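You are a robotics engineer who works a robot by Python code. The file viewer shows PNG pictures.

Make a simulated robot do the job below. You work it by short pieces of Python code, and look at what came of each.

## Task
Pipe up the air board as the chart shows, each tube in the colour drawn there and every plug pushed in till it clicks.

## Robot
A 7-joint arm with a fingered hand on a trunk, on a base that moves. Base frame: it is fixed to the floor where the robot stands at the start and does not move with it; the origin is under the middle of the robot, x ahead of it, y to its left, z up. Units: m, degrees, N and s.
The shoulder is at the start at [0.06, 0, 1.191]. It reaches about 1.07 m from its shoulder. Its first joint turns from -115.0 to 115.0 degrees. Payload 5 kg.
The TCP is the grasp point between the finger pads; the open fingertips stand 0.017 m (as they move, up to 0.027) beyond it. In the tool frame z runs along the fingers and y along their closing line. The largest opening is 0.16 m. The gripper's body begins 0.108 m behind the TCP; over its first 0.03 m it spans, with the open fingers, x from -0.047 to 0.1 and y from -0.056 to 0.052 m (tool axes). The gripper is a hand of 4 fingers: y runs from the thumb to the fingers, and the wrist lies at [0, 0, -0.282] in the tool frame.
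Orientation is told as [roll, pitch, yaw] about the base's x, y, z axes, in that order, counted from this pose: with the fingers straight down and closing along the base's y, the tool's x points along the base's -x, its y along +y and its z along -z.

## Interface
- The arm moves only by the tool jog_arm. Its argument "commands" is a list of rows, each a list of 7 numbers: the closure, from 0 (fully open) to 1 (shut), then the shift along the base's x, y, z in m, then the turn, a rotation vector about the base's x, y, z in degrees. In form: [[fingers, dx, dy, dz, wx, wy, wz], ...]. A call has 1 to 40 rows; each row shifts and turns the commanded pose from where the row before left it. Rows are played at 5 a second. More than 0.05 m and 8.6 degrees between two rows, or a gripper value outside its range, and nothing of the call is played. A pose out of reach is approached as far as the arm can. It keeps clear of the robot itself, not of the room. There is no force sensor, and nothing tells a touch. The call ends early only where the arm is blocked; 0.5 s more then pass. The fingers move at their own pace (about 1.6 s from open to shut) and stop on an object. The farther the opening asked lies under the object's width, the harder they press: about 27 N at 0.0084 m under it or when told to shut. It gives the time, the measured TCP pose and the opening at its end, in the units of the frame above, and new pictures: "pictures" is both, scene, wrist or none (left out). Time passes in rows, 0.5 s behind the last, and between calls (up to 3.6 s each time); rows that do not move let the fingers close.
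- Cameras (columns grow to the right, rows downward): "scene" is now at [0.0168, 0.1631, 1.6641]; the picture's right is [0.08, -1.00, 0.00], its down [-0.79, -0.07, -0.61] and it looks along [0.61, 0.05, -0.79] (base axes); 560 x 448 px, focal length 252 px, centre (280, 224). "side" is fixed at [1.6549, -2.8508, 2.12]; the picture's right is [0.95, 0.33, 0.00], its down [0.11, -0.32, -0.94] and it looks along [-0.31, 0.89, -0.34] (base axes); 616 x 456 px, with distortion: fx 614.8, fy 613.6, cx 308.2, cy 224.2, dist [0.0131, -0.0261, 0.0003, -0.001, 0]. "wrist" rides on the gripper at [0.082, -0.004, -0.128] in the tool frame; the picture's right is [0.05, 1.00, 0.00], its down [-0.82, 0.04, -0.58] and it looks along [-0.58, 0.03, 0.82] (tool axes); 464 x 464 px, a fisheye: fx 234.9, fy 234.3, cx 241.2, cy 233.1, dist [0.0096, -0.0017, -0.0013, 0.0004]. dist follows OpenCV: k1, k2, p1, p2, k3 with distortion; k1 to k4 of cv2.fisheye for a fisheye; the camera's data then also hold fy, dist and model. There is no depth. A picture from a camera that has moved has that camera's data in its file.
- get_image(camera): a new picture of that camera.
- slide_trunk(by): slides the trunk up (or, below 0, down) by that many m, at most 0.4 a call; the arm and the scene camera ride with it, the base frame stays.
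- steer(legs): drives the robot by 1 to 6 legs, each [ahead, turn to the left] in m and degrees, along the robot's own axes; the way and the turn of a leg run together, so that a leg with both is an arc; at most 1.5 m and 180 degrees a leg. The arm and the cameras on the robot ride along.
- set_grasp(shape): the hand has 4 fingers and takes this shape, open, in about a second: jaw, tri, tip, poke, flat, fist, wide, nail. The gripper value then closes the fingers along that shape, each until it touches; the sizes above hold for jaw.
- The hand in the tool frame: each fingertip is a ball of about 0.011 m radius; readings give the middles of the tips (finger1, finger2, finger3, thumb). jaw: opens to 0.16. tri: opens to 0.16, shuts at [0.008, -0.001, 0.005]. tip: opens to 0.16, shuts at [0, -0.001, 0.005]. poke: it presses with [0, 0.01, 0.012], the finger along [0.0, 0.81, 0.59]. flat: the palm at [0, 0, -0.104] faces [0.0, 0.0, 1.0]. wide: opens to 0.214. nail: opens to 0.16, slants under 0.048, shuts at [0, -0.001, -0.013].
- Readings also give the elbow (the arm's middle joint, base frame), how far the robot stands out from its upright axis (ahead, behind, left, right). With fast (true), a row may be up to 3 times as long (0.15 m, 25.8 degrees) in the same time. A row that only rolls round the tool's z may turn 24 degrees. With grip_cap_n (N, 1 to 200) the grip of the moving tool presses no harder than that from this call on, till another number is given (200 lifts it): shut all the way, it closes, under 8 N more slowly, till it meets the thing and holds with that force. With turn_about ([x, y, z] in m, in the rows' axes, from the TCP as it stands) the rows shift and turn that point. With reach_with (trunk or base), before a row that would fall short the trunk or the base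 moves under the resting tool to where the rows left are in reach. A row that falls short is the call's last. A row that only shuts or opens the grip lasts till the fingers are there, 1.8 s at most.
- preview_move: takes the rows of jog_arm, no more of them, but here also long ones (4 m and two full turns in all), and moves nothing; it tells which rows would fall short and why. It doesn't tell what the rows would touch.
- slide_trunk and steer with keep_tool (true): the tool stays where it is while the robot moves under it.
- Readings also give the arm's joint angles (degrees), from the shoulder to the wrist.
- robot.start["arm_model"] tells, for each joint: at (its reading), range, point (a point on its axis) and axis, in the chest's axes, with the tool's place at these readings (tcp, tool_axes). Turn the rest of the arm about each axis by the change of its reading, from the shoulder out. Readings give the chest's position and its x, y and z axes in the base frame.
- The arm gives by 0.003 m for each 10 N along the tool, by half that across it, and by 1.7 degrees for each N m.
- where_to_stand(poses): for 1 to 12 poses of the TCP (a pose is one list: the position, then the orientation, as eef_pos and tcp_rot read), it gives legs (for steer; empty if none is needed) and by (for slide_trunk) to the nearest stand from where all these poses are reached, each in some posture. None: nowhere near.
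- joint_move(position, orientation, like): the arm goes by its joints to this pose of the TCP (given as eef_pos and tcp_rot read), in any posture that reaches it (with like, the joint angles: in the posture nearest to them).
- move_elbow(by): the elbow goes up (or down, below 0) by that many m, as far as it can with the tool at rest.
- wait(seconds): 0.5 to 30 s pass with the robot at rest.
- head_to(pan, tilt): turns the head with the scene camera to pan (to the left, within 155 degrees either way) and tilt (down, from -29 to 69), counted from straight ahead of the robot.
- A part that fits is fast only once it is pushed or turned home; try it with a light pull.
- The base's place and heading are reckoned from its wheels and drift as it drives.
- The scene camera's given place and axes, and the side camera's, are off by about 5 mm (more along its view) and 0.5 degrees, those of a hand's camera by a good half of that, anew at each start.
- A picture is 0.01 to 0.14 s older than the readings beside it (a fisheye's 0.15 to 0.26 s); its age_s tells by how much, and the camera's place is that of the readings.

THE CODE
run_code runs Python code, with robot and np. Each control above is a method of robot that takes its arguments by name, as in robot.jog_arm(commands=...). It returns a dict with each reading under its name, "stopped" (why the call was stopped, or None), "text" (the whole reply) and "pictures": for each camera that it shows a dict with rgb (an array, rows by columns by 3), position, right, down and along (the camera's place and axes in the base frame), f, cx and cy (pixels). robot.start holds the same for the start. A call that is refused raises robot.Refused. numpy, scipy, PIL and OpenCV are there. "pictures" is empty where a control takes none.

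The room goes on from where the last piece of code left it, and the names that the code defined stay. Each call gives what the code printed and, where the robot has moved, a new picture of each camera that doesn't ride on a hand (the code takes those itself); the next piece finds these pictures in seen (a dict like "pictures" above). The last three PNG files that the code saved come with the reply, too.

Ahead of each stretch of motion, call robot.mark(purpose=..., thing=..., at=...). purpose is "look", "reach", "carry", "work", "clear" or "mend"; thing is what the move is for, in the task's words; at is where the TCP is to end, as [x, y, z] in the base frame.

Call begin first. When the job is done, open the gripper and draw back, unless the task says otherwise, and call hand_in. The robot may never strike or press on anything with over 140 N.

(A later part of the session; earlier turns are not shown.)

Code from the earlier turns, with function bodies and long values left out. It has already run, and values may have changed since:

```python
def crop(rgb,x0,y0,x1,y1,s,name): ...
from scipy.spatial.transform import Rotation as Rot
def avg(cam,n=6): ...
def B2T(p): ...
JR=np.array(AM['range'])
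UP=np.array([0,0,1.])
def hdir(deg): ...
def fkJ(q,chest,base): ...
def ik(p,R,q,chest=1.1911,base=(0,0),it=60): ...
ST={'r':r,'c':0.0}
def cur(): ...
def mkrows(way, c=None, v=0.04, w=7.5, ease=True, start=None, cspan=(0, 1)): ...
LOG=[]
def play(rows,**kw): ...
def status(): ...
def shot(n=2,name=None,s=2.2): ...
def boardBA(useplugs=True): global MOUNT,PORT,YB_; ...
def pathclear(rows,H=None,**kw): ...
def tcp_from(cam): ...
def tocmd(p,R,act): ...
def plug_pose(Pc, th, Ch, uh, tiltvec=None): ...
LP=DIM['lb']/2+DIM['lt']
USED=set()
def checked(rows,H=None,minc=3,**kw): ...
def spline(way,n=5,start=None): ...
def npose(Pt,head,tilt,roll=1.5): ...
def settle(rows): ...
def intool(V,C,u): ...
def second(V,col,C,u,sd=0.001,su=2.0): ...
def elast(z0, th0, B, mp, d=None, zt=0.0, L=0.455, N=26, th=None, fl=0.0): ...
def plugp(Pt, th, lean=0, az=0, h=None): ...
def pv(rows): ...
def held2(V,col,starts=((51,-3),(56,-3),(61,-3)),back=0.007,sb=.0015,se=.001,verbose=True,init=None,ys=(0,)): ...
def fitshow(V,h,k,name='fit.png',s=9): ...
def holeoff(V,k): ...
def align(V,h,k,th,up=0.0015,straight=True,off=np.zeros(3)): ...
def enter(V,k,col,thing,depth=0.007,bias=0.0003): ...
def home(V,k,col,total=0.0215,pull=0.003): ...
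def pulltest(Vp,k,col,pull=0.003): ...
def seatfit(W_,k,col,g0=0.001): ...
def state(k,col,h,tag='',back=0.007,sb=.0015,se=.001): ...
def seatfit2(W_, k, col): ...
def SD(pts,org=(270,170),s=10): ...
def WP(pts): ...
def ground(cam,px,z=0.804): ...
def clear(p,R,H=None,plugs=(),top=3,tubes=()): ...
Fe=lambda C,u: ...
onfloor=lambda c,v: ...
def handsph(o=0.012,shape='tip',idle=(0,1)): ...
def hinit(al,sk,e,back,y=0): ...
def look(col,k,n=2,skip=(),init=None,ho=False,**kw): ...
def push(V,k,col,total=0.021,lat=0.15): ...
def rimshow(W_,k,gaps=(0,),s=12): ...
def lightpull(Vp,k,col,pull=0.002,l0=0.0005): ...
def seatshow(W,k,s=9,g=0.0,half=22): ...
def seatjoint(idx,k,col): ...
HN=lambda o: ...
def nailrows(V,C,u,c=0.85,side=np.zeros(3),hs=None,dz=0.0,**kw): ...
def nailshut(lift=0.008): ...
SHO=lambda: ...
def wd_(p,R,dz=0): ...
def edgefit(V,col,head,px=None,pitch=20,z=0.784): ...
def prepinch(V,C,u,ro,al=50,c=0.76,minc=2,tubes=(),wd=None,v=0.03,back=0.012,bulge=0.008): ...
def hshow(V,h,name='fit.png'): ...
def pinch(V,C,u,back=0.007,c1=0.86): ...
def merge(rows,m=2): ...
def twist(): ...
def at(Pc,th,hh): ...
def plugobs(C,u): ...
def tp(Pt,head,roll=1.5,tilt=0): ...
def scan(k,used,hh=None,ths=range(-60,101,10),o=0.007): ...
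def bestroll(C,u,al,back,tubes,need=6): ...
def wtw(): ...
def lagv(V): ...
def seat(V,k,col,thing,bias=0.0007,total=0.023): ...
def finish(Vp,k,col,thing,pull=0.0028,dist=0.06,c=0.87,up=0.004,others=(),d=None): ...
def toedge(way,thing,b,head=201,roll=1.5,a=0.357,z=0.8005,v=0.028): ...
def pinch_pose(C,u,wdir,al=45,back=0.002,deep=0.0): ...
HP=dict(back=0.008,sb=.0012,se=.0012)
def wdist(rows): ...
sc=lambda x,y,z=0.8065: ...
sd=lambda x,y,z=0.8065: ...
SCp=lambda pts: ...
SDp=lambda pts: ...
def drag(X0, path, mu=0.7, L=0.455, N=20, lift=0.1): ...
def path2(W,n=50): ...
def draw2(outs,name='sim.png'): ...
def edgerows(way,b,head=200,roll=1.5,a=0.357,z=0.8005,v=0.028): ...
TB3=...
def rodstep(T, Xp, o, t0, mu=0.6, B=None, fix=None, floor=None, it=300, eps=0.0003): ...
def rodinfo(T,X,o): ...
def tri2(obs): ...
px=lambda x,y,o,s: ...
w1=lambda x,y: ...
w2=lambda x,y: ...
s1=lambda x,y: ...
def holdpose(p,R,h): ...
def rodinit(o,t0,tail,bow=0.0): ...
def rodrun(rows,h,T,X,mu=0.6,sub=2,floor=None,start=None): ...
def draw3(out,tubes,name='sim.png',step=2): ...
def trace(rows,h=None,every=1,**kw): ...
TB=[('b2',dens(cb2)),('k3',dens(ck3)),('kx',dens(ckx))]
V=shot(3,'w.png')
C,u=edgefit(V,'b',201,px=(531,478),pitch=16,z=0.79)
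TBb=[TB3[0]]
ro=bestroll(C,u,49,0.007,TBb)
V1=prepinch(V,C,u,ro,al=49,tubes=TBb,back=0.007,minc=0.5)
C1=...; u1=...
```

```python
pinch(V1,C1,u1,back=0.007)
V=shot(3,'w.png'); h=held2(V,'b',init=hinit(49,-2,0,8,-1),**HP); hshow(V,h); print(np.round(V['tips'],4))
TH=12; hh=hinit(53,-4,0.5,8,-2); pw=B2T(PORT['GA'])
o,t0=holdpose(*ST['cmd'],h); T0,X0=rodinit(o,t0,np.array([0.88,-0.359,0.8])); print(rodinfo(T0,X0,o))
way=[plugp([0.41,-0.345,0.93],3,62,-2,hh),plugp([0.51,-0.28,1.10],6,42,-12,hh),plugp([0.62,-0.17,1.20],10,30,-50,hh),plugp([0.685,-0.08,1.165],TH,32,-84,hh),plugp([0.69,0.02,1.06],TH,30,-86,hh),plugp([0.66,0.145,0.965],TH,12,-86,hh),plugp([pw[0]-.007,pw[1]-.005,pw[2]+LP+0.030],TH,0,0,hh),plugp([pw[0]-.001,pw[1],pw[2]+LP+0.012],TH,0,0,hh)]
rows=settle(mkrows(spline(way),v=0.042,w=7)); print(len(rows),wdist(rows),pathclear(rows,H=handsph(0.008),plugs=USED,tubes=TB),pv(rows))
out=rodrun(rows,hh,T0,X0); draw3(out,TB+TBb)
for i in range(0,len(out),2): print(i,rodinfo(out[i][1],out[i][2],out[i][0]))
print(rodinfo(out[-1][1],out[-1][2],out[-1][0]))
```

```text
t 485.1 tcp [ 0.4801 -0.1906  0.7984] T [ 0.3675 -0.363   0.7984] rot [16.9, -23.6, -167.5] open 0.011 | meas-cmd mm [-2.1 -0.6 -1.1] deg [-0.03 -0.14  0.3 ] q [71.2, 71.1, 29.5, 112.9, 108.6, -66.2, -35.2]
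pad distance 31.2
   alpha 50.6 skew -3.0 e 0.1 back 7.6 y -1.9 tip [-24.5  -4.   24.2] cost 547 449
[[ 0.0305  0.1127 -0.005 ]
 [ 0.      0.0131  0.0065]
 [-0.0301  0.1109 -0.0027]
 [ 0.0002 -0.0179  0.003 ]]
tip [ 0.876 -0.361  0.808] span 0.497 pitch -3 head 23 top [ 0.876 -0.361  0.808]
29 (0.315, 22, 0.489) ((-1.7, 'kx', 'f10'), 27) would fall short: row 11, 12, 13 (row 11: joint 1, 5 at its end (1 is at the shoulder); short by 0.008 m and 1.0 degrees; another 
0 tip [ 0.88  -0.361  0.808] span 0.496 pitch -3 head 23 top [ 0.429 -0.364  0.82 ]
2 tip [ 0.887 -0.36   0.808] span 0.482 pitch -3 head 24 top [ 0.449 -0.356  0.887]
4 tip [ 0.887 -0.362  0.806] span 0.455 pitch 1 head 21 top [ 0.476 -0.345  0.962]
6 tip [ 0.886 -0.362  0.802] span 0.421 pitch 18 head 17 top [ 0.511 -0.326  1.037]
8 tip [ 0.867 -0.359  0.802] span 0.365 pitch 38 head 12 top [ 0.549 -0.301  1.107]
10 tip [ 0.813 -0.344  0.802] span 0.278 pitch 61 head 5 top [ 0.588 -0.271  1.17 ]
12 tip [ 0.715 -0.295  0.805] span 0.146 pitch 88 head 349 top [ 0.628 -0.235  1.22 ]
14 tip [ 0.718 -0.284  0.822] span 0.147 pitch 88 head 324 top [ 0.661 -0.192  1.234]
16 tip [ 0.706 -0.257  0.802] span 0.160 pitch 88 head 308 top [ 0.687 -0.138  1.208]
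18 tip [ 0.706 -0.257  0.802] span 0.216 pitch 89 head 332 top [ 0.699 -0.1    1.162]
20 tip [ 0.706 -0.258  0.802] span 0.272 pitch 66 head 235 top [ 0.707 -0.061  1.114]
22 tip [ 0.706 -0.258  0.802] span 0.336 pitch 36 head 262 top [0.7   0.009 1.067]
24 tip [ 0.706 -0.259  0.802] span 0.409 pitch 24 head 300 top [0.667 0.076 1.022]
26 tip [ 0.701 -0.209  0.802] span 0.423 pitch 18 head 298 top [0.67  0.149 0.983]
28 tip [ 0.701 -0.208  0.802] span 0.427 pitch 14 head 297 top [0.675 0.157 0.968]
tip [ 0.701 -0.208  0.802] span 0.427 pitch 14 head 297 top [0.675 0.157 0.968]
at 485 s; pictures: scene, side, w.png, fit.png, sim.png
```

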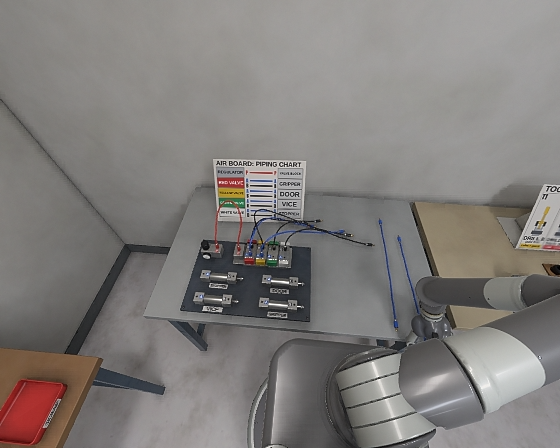

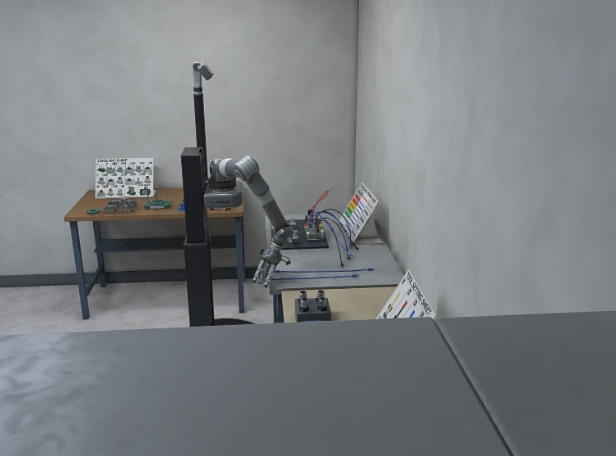

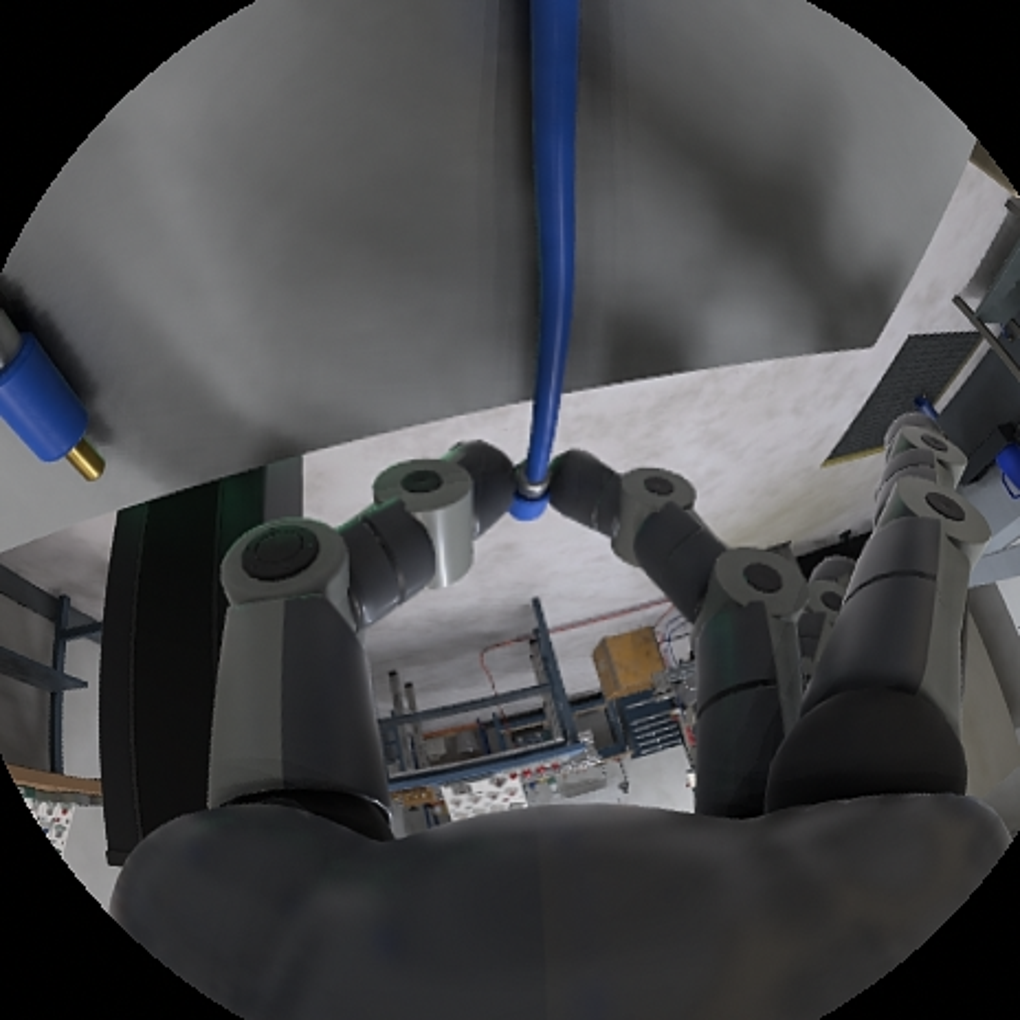

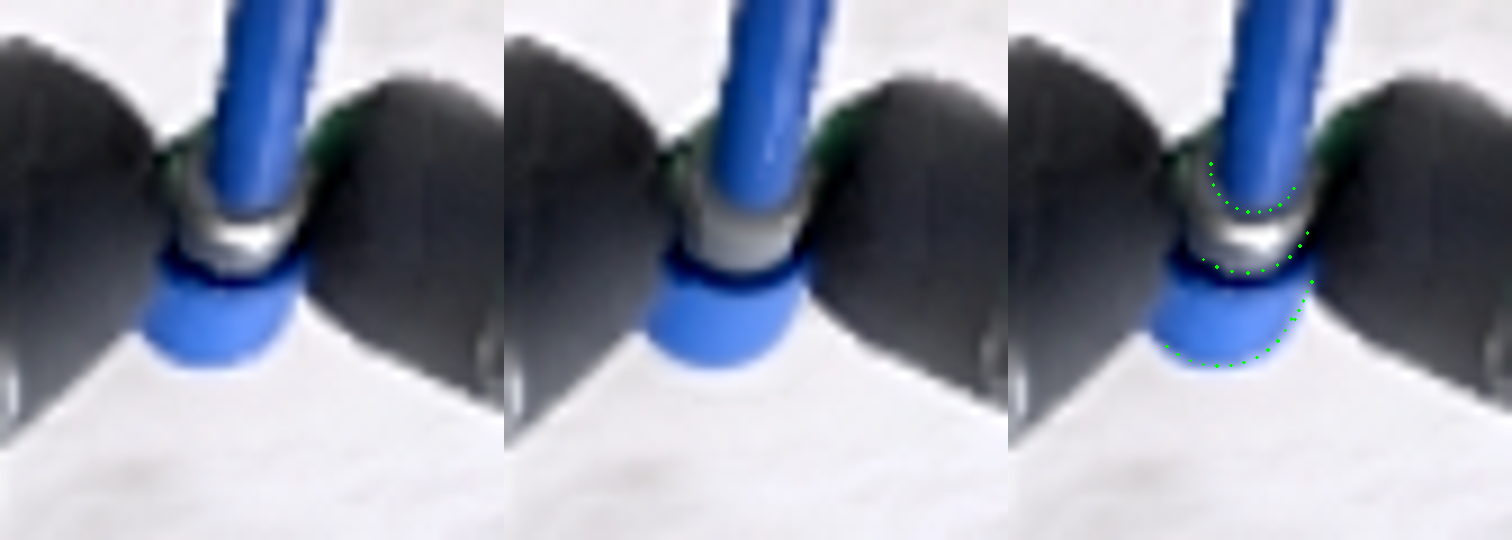

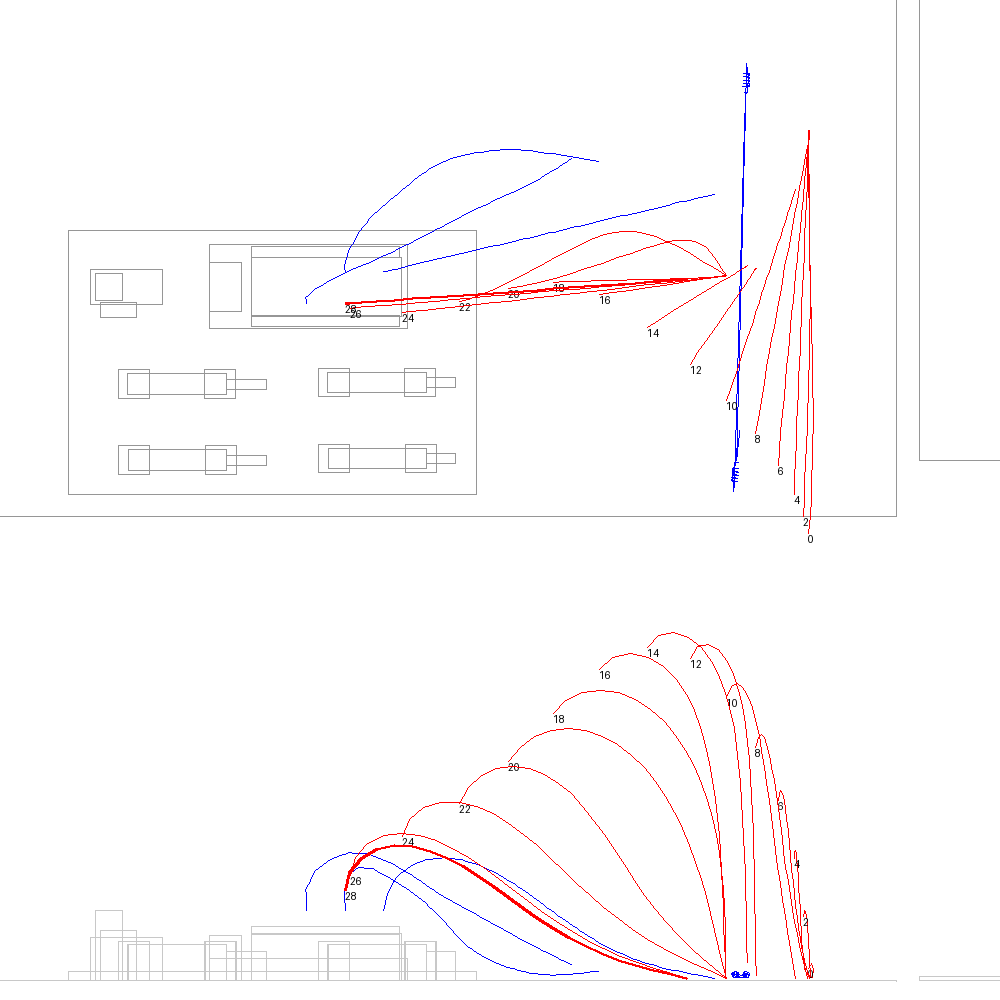

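```python
TH=4
def tryway(way,T0,X0,hh,tubes,v=0.042,sim=True,every=3):
    rows=settle(mkrows(spline(way),v=v,w=7)); t=pv(rows); print(len(rows),wdist(rows),pathclear(rows,H=handsph(0.008),plugs=USED,tubes=tubes),t); out=None
    if sim and t.startswith('every'):
        out=rodrun(rows,hh,T0,X0); draw3(out,tubes)
        for i in list(range(0,len(out),every))+[len(out)-1]: print(i,rodinfo(out[i][1],out[i][2],out[i][0]))
    return rows,out
way=[plugp([0.42,-0.35,0.93],3,60,-2,hh),plugp([0.55,-0.29,1.09],4,36,-8,hh),plugp([0.665,-0.18,1.185],4,18,-48,hh),plugp([0.705,-0.065,1.16],TH,20,-84,hh),plugp([0.70,0.03,1.05],TH,20,-86,hh),plugp([0.665,0.15,0.96],TH,8,-86,hh),plugp([pw[0]-.008,pw[1]-.005,pw[2]+LP+0.030],TH,0,0,hh),plugp([pw[0]-.001,pw[1],pw[2]+LP+0.012],TH,0,0,hh)]
rows,out=tryway(way,T0,X0,hh,TB+TBb,every=2)
```

```text
29 (0.313, 21, 0.489) ((8.4, 'kx', 'f10'), 27) every row is in reach
0 tip [ 0.88  -0.361  0.808] span 0.496 pitch -3 head 23 top [ 0.429 -0.364  0.82 ]
2 tip [ 0.89  -0.36   0.808] span 0.482 pitch -3 head 24 top [ 0.452 -0.36   0.885]
4 tip [ 0.892 -0.361  0.808] span 0.452 pitch -4 head 23 top [ 0.484 -0.351  0.957]
6 tip [ 0.901 -0.356  0.802] span 0.417 pitch 10 head 20 top [ 0.527 -0.334  1.027]
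8 tip [ 0.909 -0.337  0.802] span 0.375 pitch 35 head 19 top [ 0.575 -0.311  1.093]
10 tip [ 0.878 -0.332  0.802] span 0.298 pitch 56 head 12 top [ 0.623 -0.283  1.153]
12 tip [ 0.794 -0.306  0.802] span 0.175 pitch 83 head 1 top [ 0.668 -0.248  1.204]
14 tip [ 0.763 -0.292  0.825] span 0.151 pitch 88 head 328 top [ 0.696 -0.197  1.23 ]
16 tip [ 0.728 -0.242  0.809] span 0.151 pitch 88 head 303 top [ 0.707 -0.128  1.215]
18 tip [ 0.728 -0.242  0.802] span 0.211 pitch 83 head 311 top [ 0.712 -0.086  1.172]
20 tip [ 0.728 -0.242  0.802] span 0.262 pitch 76 head 349 top [ 0.7   -0.053  1.122]
22 tip [ 0.728 -0.242  0.802] span 0.323 pitch 40 head 341 top [0.669 0.01  1.07 ]
24 tip [ 0.728 -0.243  0.802] span 0.395 pitch 27 head 304 top [0.673 0.081 1.03 ]
26 tip [ 0.722 -0.207  0.802] span 0.423 pitch 18 head 301 top [0.673 0.149 0.983]
28 tip [ 0.722 -0.206  0.802] span 0.427 pitch 14 head 300 top [0.678 0.157 0.968]
28 tip [ 0.722 -0.206  0.802] span 0.427 pitch 14 head 300 top [0.678 0.157 0.968]
at 485 s; pictures: scene, side, sim.png
```

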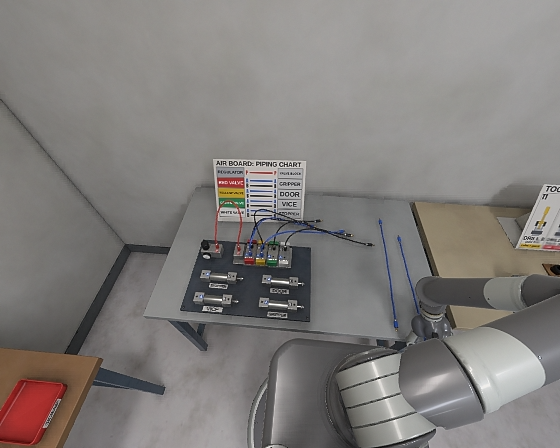

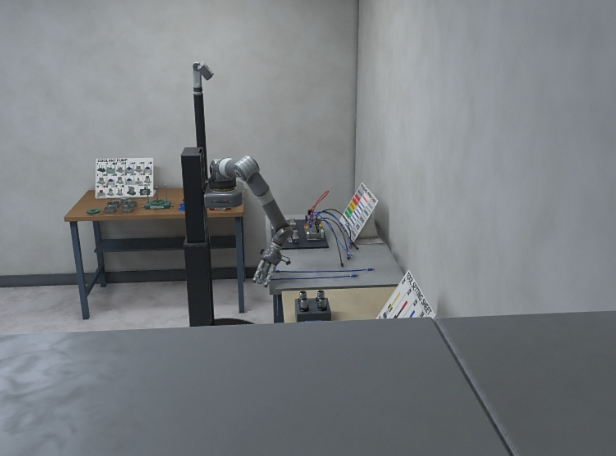

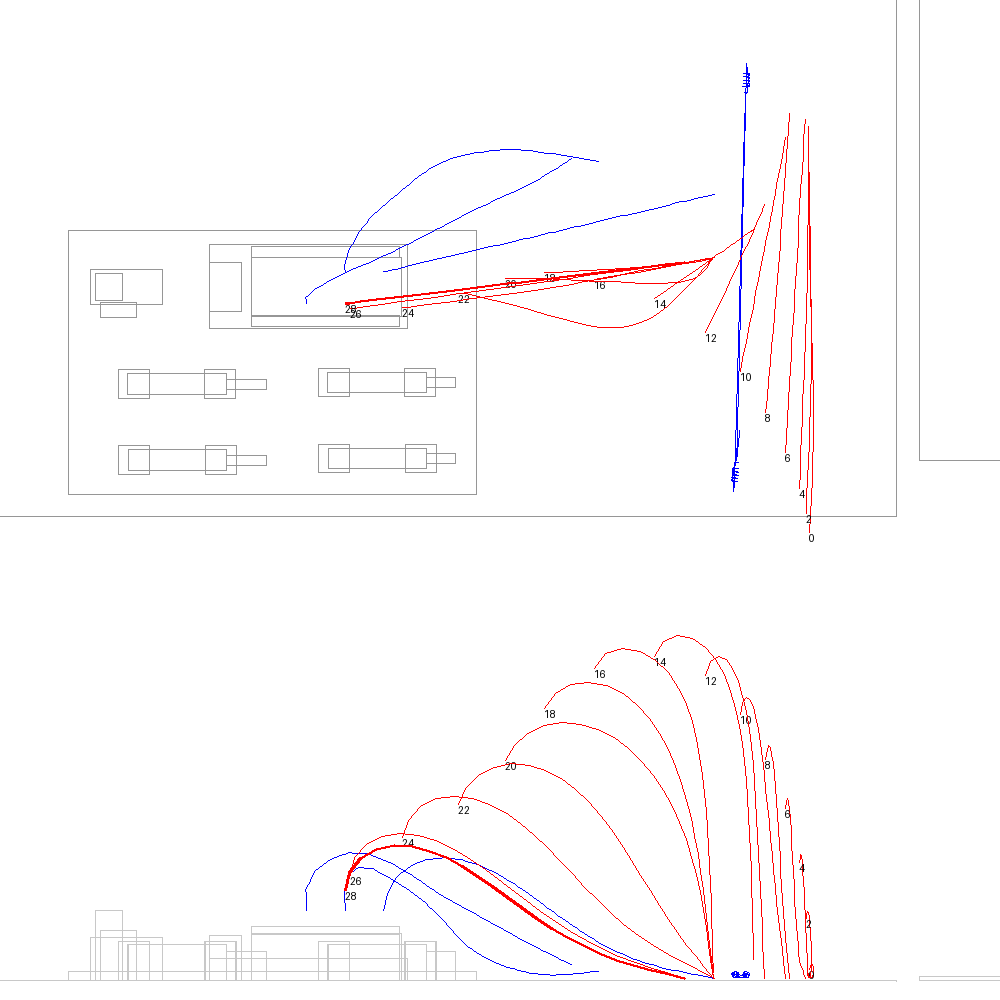

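```python
way=[plugp([0.42,-0.35,0.93],3,60,-2,hh),plugp([0.55,-0.295,1.10],4,36,-8,hh),plugp([0.665,-0.185,1.20],4,18,-48,hh),plugp([0.70,-0.065,1.175],TH,20,-84,hh),plugp([0.70,0.03,1.055],TH,20,-86,hh),plugp([0.665,0.15,0.96],TH,8,-86,hh),plugp([pw[0]-.008,pw[1]-.005,pw[2]+LP+0.030],TH,0,0,hh),plugp([pw[0]-.001,pw[1],pw[2]+LP+0.012],TH,0,0,hh)]
rows=settle(mkrows(spline(way),v=0.042,w=7)); k='GA'; thing='blue tube plug into green valve A'
if checked(rows,H=handsph(0.008),plugs=USED,tubes=TB):
    robot.mark(purpose='carry',thing='blue tube plug to green valve A',at=[float(x) for x in way[-1][0]])
    play(rows); status(); V,h=look('b',k,init=hh); print(np.round(V['tips'],4))
```

```text
rows 29 clear ((8.4, 'kx', 'f10'), 27) every row is in reach
t 494.7 tcp [0.5294 0.4615 0.9038] T [0.6676 0.218  0.9038] rot [7.4, 53.0, -144.6] open 0.011 | meas-cmd mm [-0.6  2.6 -0.4] deg [-0.27 -0.42 -0.51] q [-102.7, 95.7, -55.6, 127.8, 164.0, 39.5, -0.9]
loc {'stB': [0.1, -0.0], 'doA': [-0.0, 0.0]} dv [ 0.56 -0.19 -0.68 -0.03 -0.08 -0.  ]
   alpha 57.1 skew -5.6 e 0.4 back 7.9 y -1.7 tip [-26.6  -5.3  21.7] cost 349 432
tip-hole (a,b,z) mm [-2.6  2.5 10.3] lean (a,b) deg [-3.9  0.8]
tcp(vis)-cmd mm [ 0.7  2.4 -2. ]
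[[ 0.0293  0.0966  0.0042]
 [ 0.0005  0.0114  0.0058]
 [-0.03    0.103   0.0018]
 [ 0.0002 -0.0179  0.003 ]]
at 495 s; pictures: scene, side, w.png, fit.png
```

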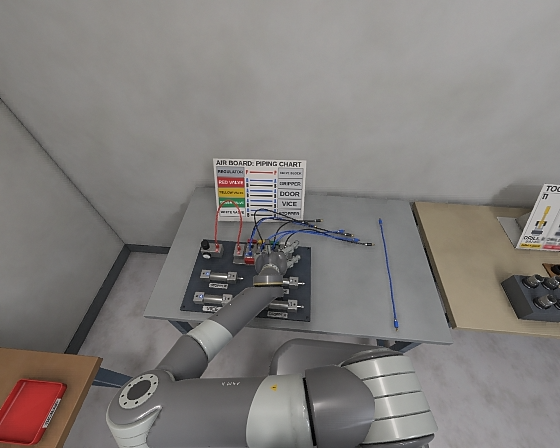

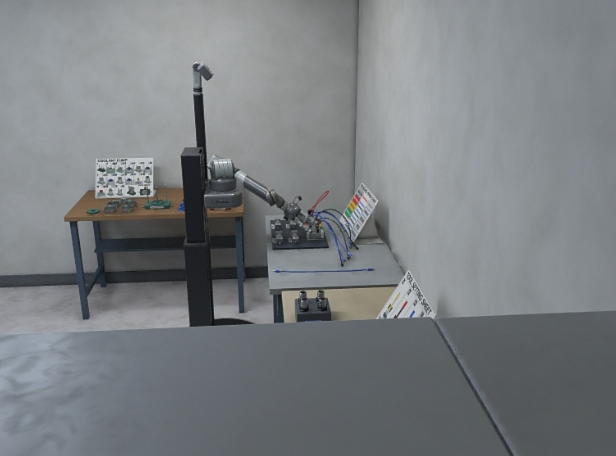

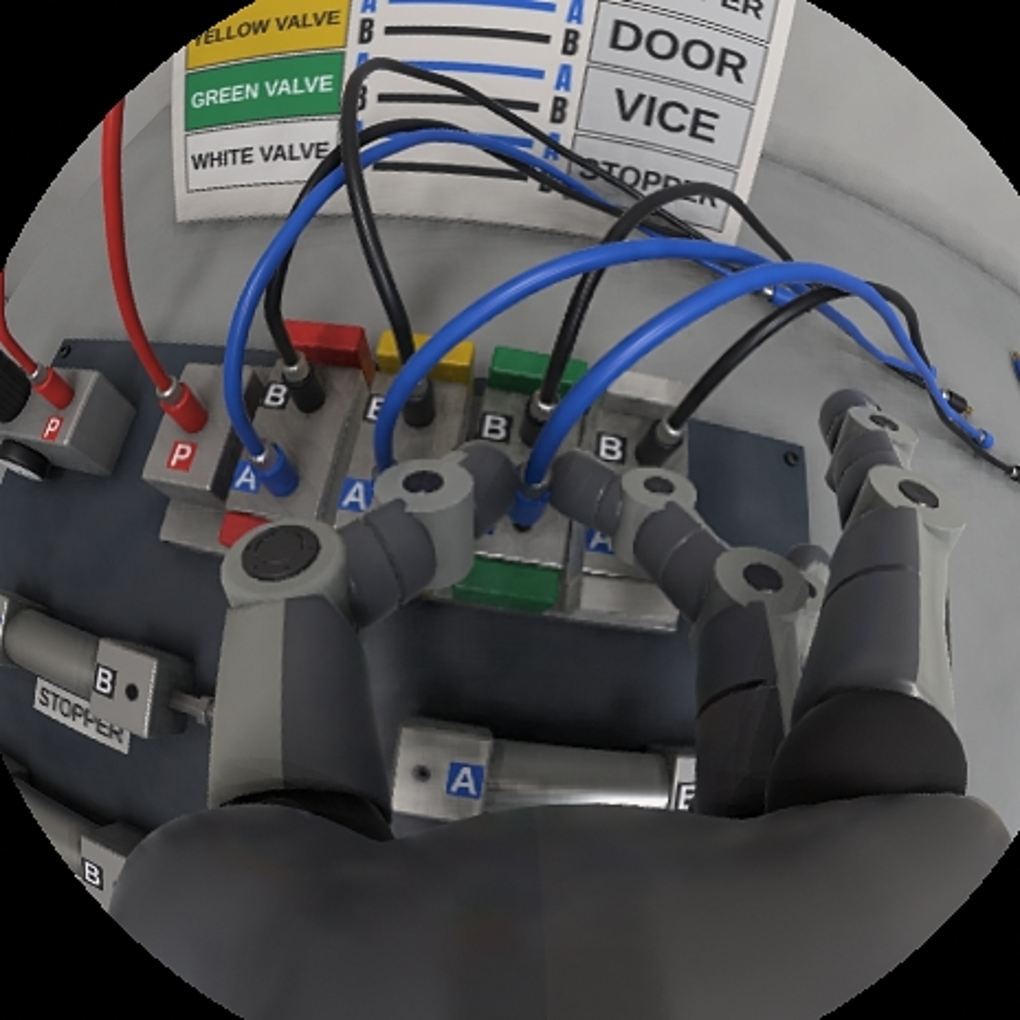

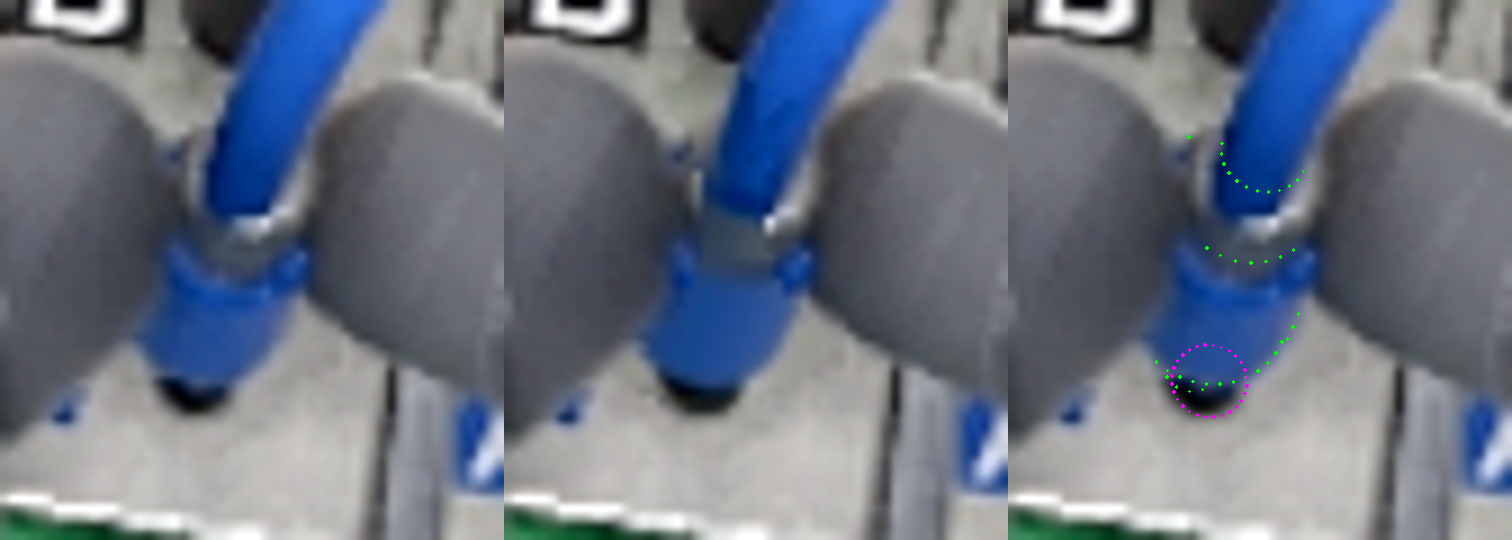

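```python
print(ST['r']['text'][:1500])
print(B2T(np.array(ST['r']['elbow'])))
Sc=avg('scene',3); Sd=avg('side',3)
crop(Sc['rgb'],230,190,430,350,6,'sc.png'); crop(Sd['rgb'],150,110,400,300,5,'sd.png')
```

```text
clock: 494.7
eef_pos: [0.5294, 0.4615, 0.9038]
tcp_rot: [7.4, 53.0, -144.6]
opening: 0.011
shape: tip
fingertips: [[0.0293, 0.0966, 0.0042], [0.0005, 0.0114, 0.0058], [-0.03, 0.103, 0.0018], [0.0002, -0.0179, 0.003]]
joint angles: [-102.7, 95.7, -55.6, 127.8, 164.0, 39.5, -0.9]
elbow: [-0.0282, 0.3872, 1.2391]
joints allow a turn about the tool's z of: [170.0, -10.0]
trunk travel left (down, up): [-0.911, 0.079]
robot x, y, heading: [0.108, 0.031, 23.2]
stands out: [0.6, 0.302, 0.462, 0.345]
chest position: [0.1115, 0.0303, 1.2999]
chest axes: [[0.9204, 0.391, 0.0003], [-0.391, 0.9204, -0.0002], [-0.0004, 0.0001, 1.0]]
head pan, tilt: [4.9, 52.3]
[0.1253 0.3674 1.2391]
at 495 s; pictures: sc.png, sd.png
```

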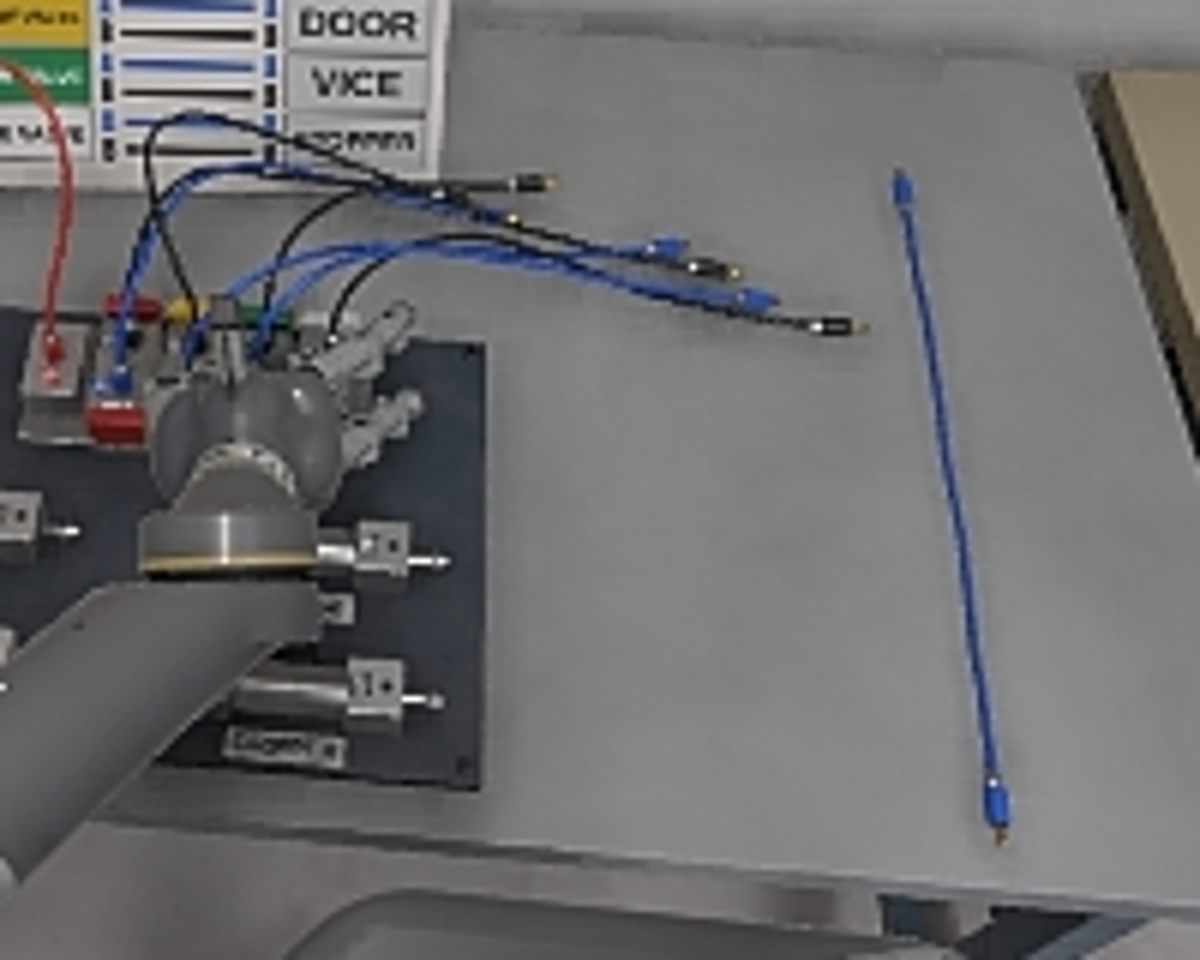

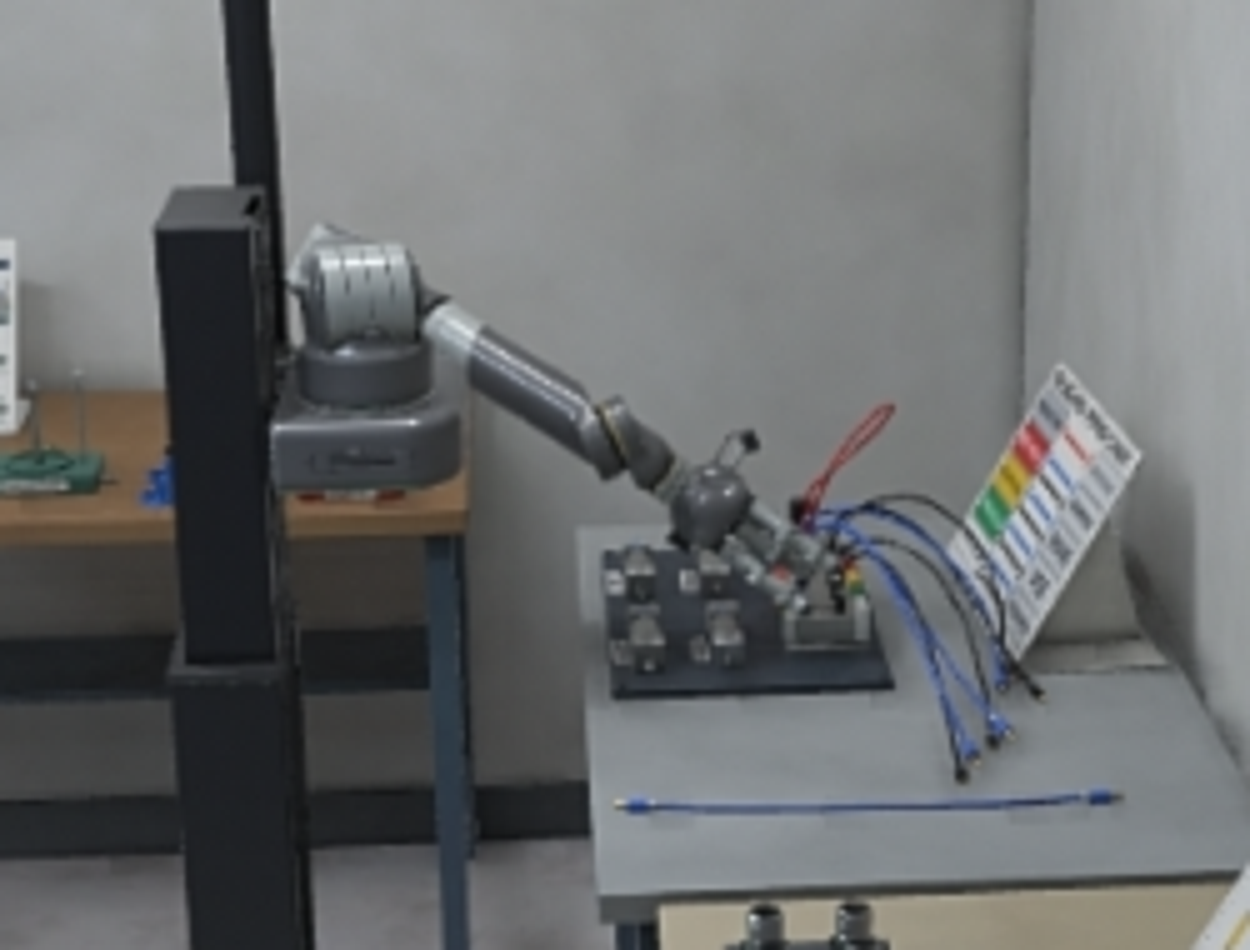

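```python
w_=hdir(203+TH)
for th in (4,8,12):
    p,R=plug_pose(PORT[k]+UP*(LP-0.0135),th,*h); print(th,clear(p,R,handsph(0.007),plugs=USED,top=4))
TH=6; w_=hdir(203+TH)
p,R=plug_pose(PORT[k]+w_*0.0006+UP*(LP+0.002),TH,*h); pc,Rc=tocmd(p,R,tcp_from(V['cam'])); rows=settle(mkrows([(pc,Rc)],v=0.008,w=4))
print(robot.preview_move(commands=rows+[[1,0,0,-0.012,0,0,0]]*2)['text'][:600])
```

```text
4 [(2.3, 'valves', 'thn'), (8.2, 'fcaps', 'th0'), (10.3, 'plug YA', 'th0'), (17.6, 'plug GB', 'f2n')]
8 [(2.3, 'valves', 'thn'), (7.7, 'fcaps', 'th0'), (11.8, 'plug YA', 'th0'), (16.0, 'plug GB', 'f2n')]
12 [(2.3, 'valves', 'thn'), (7.4, 'fcaps', 'th0'), (13.3, 'plug YA', 'th0'), (14.4, 'plug GB', 'f2n')]
would fall short: row 2, 4, 5 (row 2: the arm would meet the robot's body; short by 0.004 m and 3.0 degrees; another posture of the arm reaches the last pose; with reach_with the robot looks for a place from which the rows are in reach)
fingertips at the last pose, as now bent (base frame): [[0.597, 0.388, 0.903], [0.54, 0.449, 0.869], [0.574, 0.36, 0.855], [0.522, 0.473, 0.868]]
at 495 s; pictures: scene, side
```

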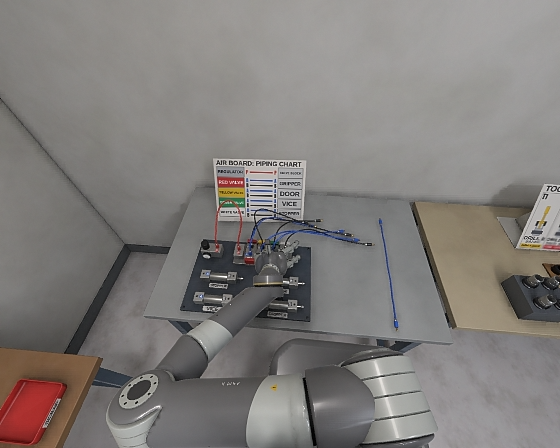

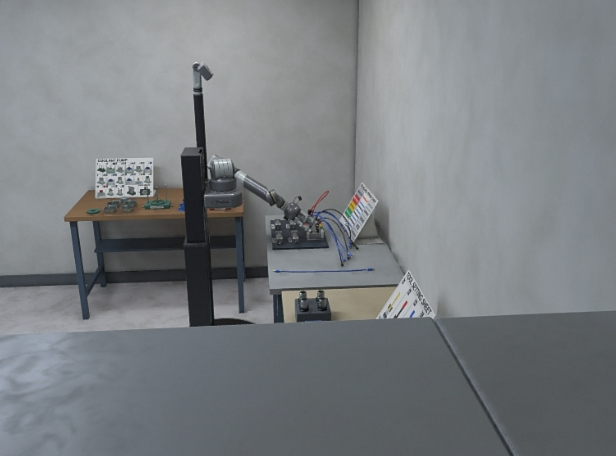

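```python
AM=robot.start['arm_model']
def chest(): return np.array(ST['r']['chest position']),np.array(ST['r']['chest axes']).T
def selfmotion(p,R,q,sgn=1,n=60,step=5):
    ch,Rc=chest(); pl,Rl=Rc.T@(p-ch),Rc.T@R; q,e=ik(pl,Rl,q,chest=0); out=[]; prev=None
    for i in range(n):
        pc,Rc_,J,P=fkJ(q,0,(0,0)); nv=np.linalg.svd(J)[2][-1]
        if prev is None: nv=nv*sgn
        elif nv@prev<0: nv=-nv
        prev=nv; out.append((q.copy(),B2T(ch+Rc@P[3])))
        q2=q+nv*step; 
        JR0=JR.copy(); JR[:,0]-=400; JR[:,1]+=400; q,e=ik(pl,Rl,q2,chest=0); JR[:]=JR0
    return out
p,R=cur(); qn=np.array(ST['r']['joint angles'])
for sg in (1,-1):
    o_=selfmotion(p,R,qn,sg,n=80,step=5)
    for q,el in o_[::6]: print(sg,np.round(q),np.round(el,3),'LIM' if ((q<JR[:,0]-.5)|(q>JR[:,1]+.5)).any() else '')
```

```text
1 [-103.   96.  -56.  128.  164.   39.   -0.] [0.121 0.365 1.238] 
1 [-110.  108.  -61.  128.  151.   42.   22.] [0.081 0.337 1.165] 
1 [-118.  122.  -65.  128.  139.   50.   43.] [0.055 0.284 1.083] LIM
1 [-128.  138.  -68.  128.  131.   61.   61.] [0.053 0.201 1.   ] LIM
1 [-142.  156.  -65.  128.  126.   73.   75.] [0.084 0.102 0.94 ] LIM
1 [-162.  167.  -51.  128.  125.   82.   83.] [0.121 0.034 0.918] LIM
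1 [-184.  171.  -32.  128.  124.   85.   87.] [0.142 0.003 0.913] LIM
1 [-206.  172.  -12.  128.  124.   88.   89.] [ 0.156 -0.015  0.912] LIM
1 [-228.  172.    8.  128.  124.   90.   91.] [ 0.169 -0.031  0.911] LIM
1 [-250.  171.   28.  128.  124.   92.   94.] [ 0.183 -0.047  0.912] LIM
1 [-272.  168.   48.  128.  125.   95.   97.] [ 0.206 -0.071  0.916] LIM
1 [-294.  159.   63.  128.  126.  101.  104.] [ 0.258 -0.115  0.933] LIM
1 [-310.  141.   68.  128.  131.  109.  118.] [ 0.352 -0.17   0.99 ] LIM
1 [-321.  122.   65.  128.  140.  113.  136.] [ 0.444 -0.189  1.081] LIM
-1 [-103.   96.  -56.  128.  164.   39.   -0.] [0.121 0.365 1.238] 
-1 [-95.  86. -50. 128. 177.  39. -23.] [0.17  0.373 1.304] LIM
-1 [-86.  76. -42. 128. 187.  42. -46.] [0.228 0.364 1.364] LIM
-1 [-74.  68. -32. 128. 194.  49. -69.] [0.296 0.335 1.416] LIM
-1 [-60.  62. -18. 128. 197.  57. -88.] [0.367 0.287 1.451] LIM
-1 [ -43.   59.   -3.  128.  196.   67. -106.] [0.432 0.224 1.466] LIM
-1 [ -27.   60.   12.  128.  192.   76. -123.] [0.487 0.151 1.461] LIM
-1 [ -11.   65.   26.  128.  186.   86. -140.] [0.529 0.071 1.433] LIM
-1 [   3.   73.   39.  128.  177.   96. -157.] [ 0.554 -0.011  1.383] LIM
-1 [  15.   84.   49.  128.  167.  104. -176.] [ 0.557 -0.087  1.311] LIM
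-1 [  25.   98.   57.  128.  156.  110. -195.] [ 0.532 -0.148  1.224] LIM
-1 [  35.  114.   63.  128.  145.  114. -215.] [ 0.479 -0.184  1.127] LIM
-1 [  45.  132.   67.  128.  135.  112. -234.] [ 0.397 -0.185  1.029] LIM
-1 [  58.  151.   67.  128.  128.  105. -250.] [ 0.298 -0.143  0.954] LIM
at 495 s; pictures: none, as the robot has not moved
```

```python
for th in (-10,-5,0,4,10,15,20,25):
    w_=hdir(203+th); p,R=plug_pose(PORT[k]+w_*0.0006+UP*(LP+0.002),th,*h); pc,Rc=tocmd(p,R,tcp_from(V['cam'])); rows=settle(mkrows([(pc,Rc)],v=0.008,w=4))
    pf,Rf=plug_pose(PORT[k]+UP*(LP-0.0135),th,*h)
    print(th,robot.preview_move(commands=rows+[[1,0,0,-0.013,0,0,0]]*2)['text'].split('\n')[0][:120],clear(pf,Rf,handsph(0.007),plugs=USED,top=3)[1:])
ch,Rc=chest()
for dz in (0,-0.03,-0.06,-0.1):
    p,R=plug_pose(PORT[k]+UP*(LP-0.023),4,*h); q,e=ik(Rc.T@(p-ch-UP*dz),Rc.T@R,qn,chest=0); print(dz,np.round(q),round(e,4))
```

```text
-10 would fall short: row 4, 7, 8 (row 4: the arm would meet the robot's body; short by 0.002 m and 3.0 degrees; another pos [(3.7, 'plug YA', 'th1'), (10.2, 'fcaps', 'thk1')]
-5 would fall short: row 3, 6, 7 (row 3: the arm would meet the robot's body; short by 0.003 m and 3.0 degrees; another pos [(6.2, 'plug YA', 'th0'), (9.4, 'fcaps', 'th0')]
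0 would fall short: row 2, 4, 5 (row 2: the arm would meet the robot's body; short by 0.004 m and 2.0 degrees; another pos [(8.4, 'plug YA', 'th0'), (8.7, 'fcaps', 'th0')]
4 would fall short: row 2, 4, 5 (row 2: the arm would meet the robot's body; short by 0.004 m and 2.0 degrees; another pos [(8.2, 'fcaps', 'th0'), (10.3, 'plug YA', 'th0')]
10 would fall short: row 3, 6, 7 (row 3: the arm would meet the robot's body; short by 0.003 m and 3.0 degrees; another pos [(7.6, 'fcaps', 'th0'), (12.5, 'plug YA', 'th0')]
15 would fall short: row 3, 4, 7, 8 (row 3: the arm would meet the robot's body; short by 0.002 m and 3.0 degrees; another  [(7.1, 'fcaps', 'th0'), (13.3, 'plug GB', 'f2n')]
20 would fall short: row 3, 4, 5, 8, 9 (row 3: the arm would meet the robot's body; short by 0.002 m and 4.0 degrees; anoth [(6.5, 'fcaps', 'th0'), (11.5, 'plug GB', 'f2n')]
25 would fall short: row 3, 4, 5, 6, 9, 10 (row 3: the arm would meet the robot's body; short by 0.002 m and 4.0 degrees; a [(6.0, 'fcaps', 'th0'), (9.5, 'plug WB', 'f11')]
0 [-112.  113.  -56.  124.  164.   37.   18.] 0.0115
-0.03 [-111.  108.  -57.  127.  164.   39.   12.] 0.0001
-0.06 [-108.  101.  -58.  130.  164.   40.    4.] 0.0001
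-0.1 [-106.   93.  -61.  134.  162.   41.   -3.] 0.0
at 495 s; pictures: scene, side
```

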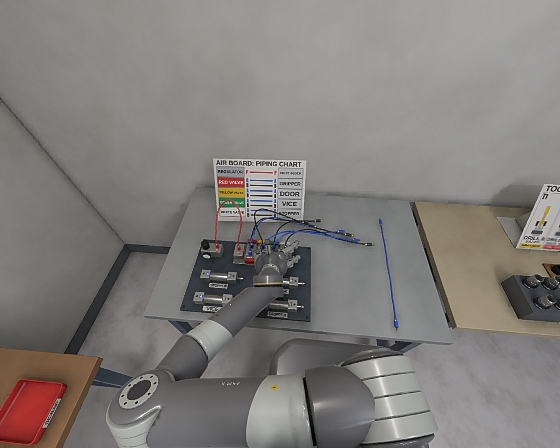

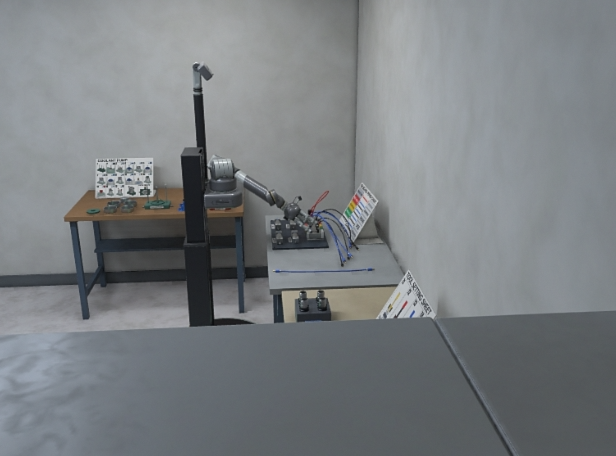

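```python
def jtrack(rows,q,start=None,sub=3,dz=0):
    ch,Rc=chest(); p,R=start or ST['cmd']; out=[]; q=np.array(q,float)
    for row in rows:
        for j in range(sub):
            p=p+np.array(row[1:4])/sub; R=Rot.from_rotvec(np.radians(row[4:7])/sub).as_matrix()@R; q,e=ik(Rc.T@(p-ch-UP*dz),Rc.T@R,q,chest=0)
        out.append((q.copy(),e,B2T(ch+Rc@fkJ(q,0,(0,0))[3][3])))
    return out
st=(LOG[-2][1],LOG[-2][2]); rows_old=settle(mkrows(spline(way,start=st),v=0.042,w=7,start=st))
for i,(q,e,el) in enumerate(jtrack(rows_old,[71.2,71.1,29.5,112.9,108.6,-66.2,-35.2],start=st)): print(i,np.round(q),round(e,4),np.round(el,2))
```

```text
0 [ 74.  69.  32. 115. 110. -65. -40.] 0.0 [ 0.3  -0.37  1.41]
1 [ 80.  65.  37. 117. 113. -63. -50.] 0.0 [ 0.26 -0.37  1.44]
2 [ 86.  62.  43. 118. 118. -61. -61.] 0.0 [ 0.22 -0.37  1.46]
3 [ 93.  60.  49. 119. 125. -61. -72.] 0.0 [ 0.19 -0.36  1.47]
4 [ 98.  59.  56. 119. 131. -62. -80.] 0.0 [ 0.16 -0.36  1.48]
5 [102.  57.  62. 119. 136. -62. -84.] 0.0 [ 0.14 -0.35  1.49]
6 [105.  56.  67. 120. 140. -61. -86.] 0.0 [ 0.13 -0.34  1.51]
7 [107.  54.  72. 121. 141. -59. -86.] 0.0 [ 0.12 -0.33  1.52]
8 [108.  53.  76. 122. 143. -56. -85.] 0.0 [ 0.11 -0.32  1.53]
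9 [110.  52.  80. 123. 143. -53. -84.] 0.0 [ 0.11 -0.32  1.54]
10 [111.  51.  84. 124. 144. -50. -83.] 0.0 [ 0.1  -0.31  1.54]
11 [111.  51.  88. 125. 143. -45. -82.] 0.0 [ 0.1  -0.31  1.54]
12 [111.  51.  90. 126. 142. -40. -80.] 0.0 [ 0.1  -0.31  1.54]
13 [110.  51.  92. 129. 139. -32. -78.] 0.0 [ 0.11 -0.31  1.55]
14 [109.  48.  91. 132. 135. -21. -75.] 0.0 [ 0.12 -0.3   1.56]
15 [105.  41.  87. 136. 131.  -6. -73.] 0.0 [ 0.15 -0.27  1.59]
16 [ 96.  32.  79. 140. 130.  10. -74.] 0.0 [ 0.19 -0.23  1.62]
17 [ 82.  27.  66. 142. 135.  24. -81.] 0.0 [ 0.24 -0.2   1.64]
18 [ 68.  29.  55. 144. 143.  33. -91.] 0.0 [ 0.28 -0.19  1.63]
19 [  57.   33.   47.  144.  148.   41. -101.] 0.0 [ 0.33 -0.2   1.61]
20 [  48.   38.   42.  144.  153.   48. -110.] 0.0 [ 0.37 -0.2   1.58]
21 [  40.   44.   38.  145.  156.   57. -118.] 0.0 [ 0.41 -0.18  1.56]
22 [  32.   48.   35.  145.  160.   66. -125.] 0.0 [ 0.45 -0.16  1.53]
23 [  20.   52.   32.  144.  164.   75. -130.] 0.0058 [ 0.49 -0.11  1.51]
24 [  10.   55.   31.  142.  164.   82. -135.] 0.0525 [ 0.51 -0.05  1.49]
25 [  25.   78.   51.  137.  164.  100. -172.] 0.0247 [ 0.54 -0.15  1.35]
26 [  16.   81.   49.  131.  164.  103. -172.] 0.0358 [ 0.55 -0.1   1.34]
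27 [  15.   83.   48.  128.  164.  102. -172.] 0.03 [ 0.56 -0.09  1.32]
28 [  15.   83.   48.  128.  164.  102. -172.] 0.03 [ 0.56 -0.09  1.32]
at 495 s; pictures: none, as the robot has not moved
```

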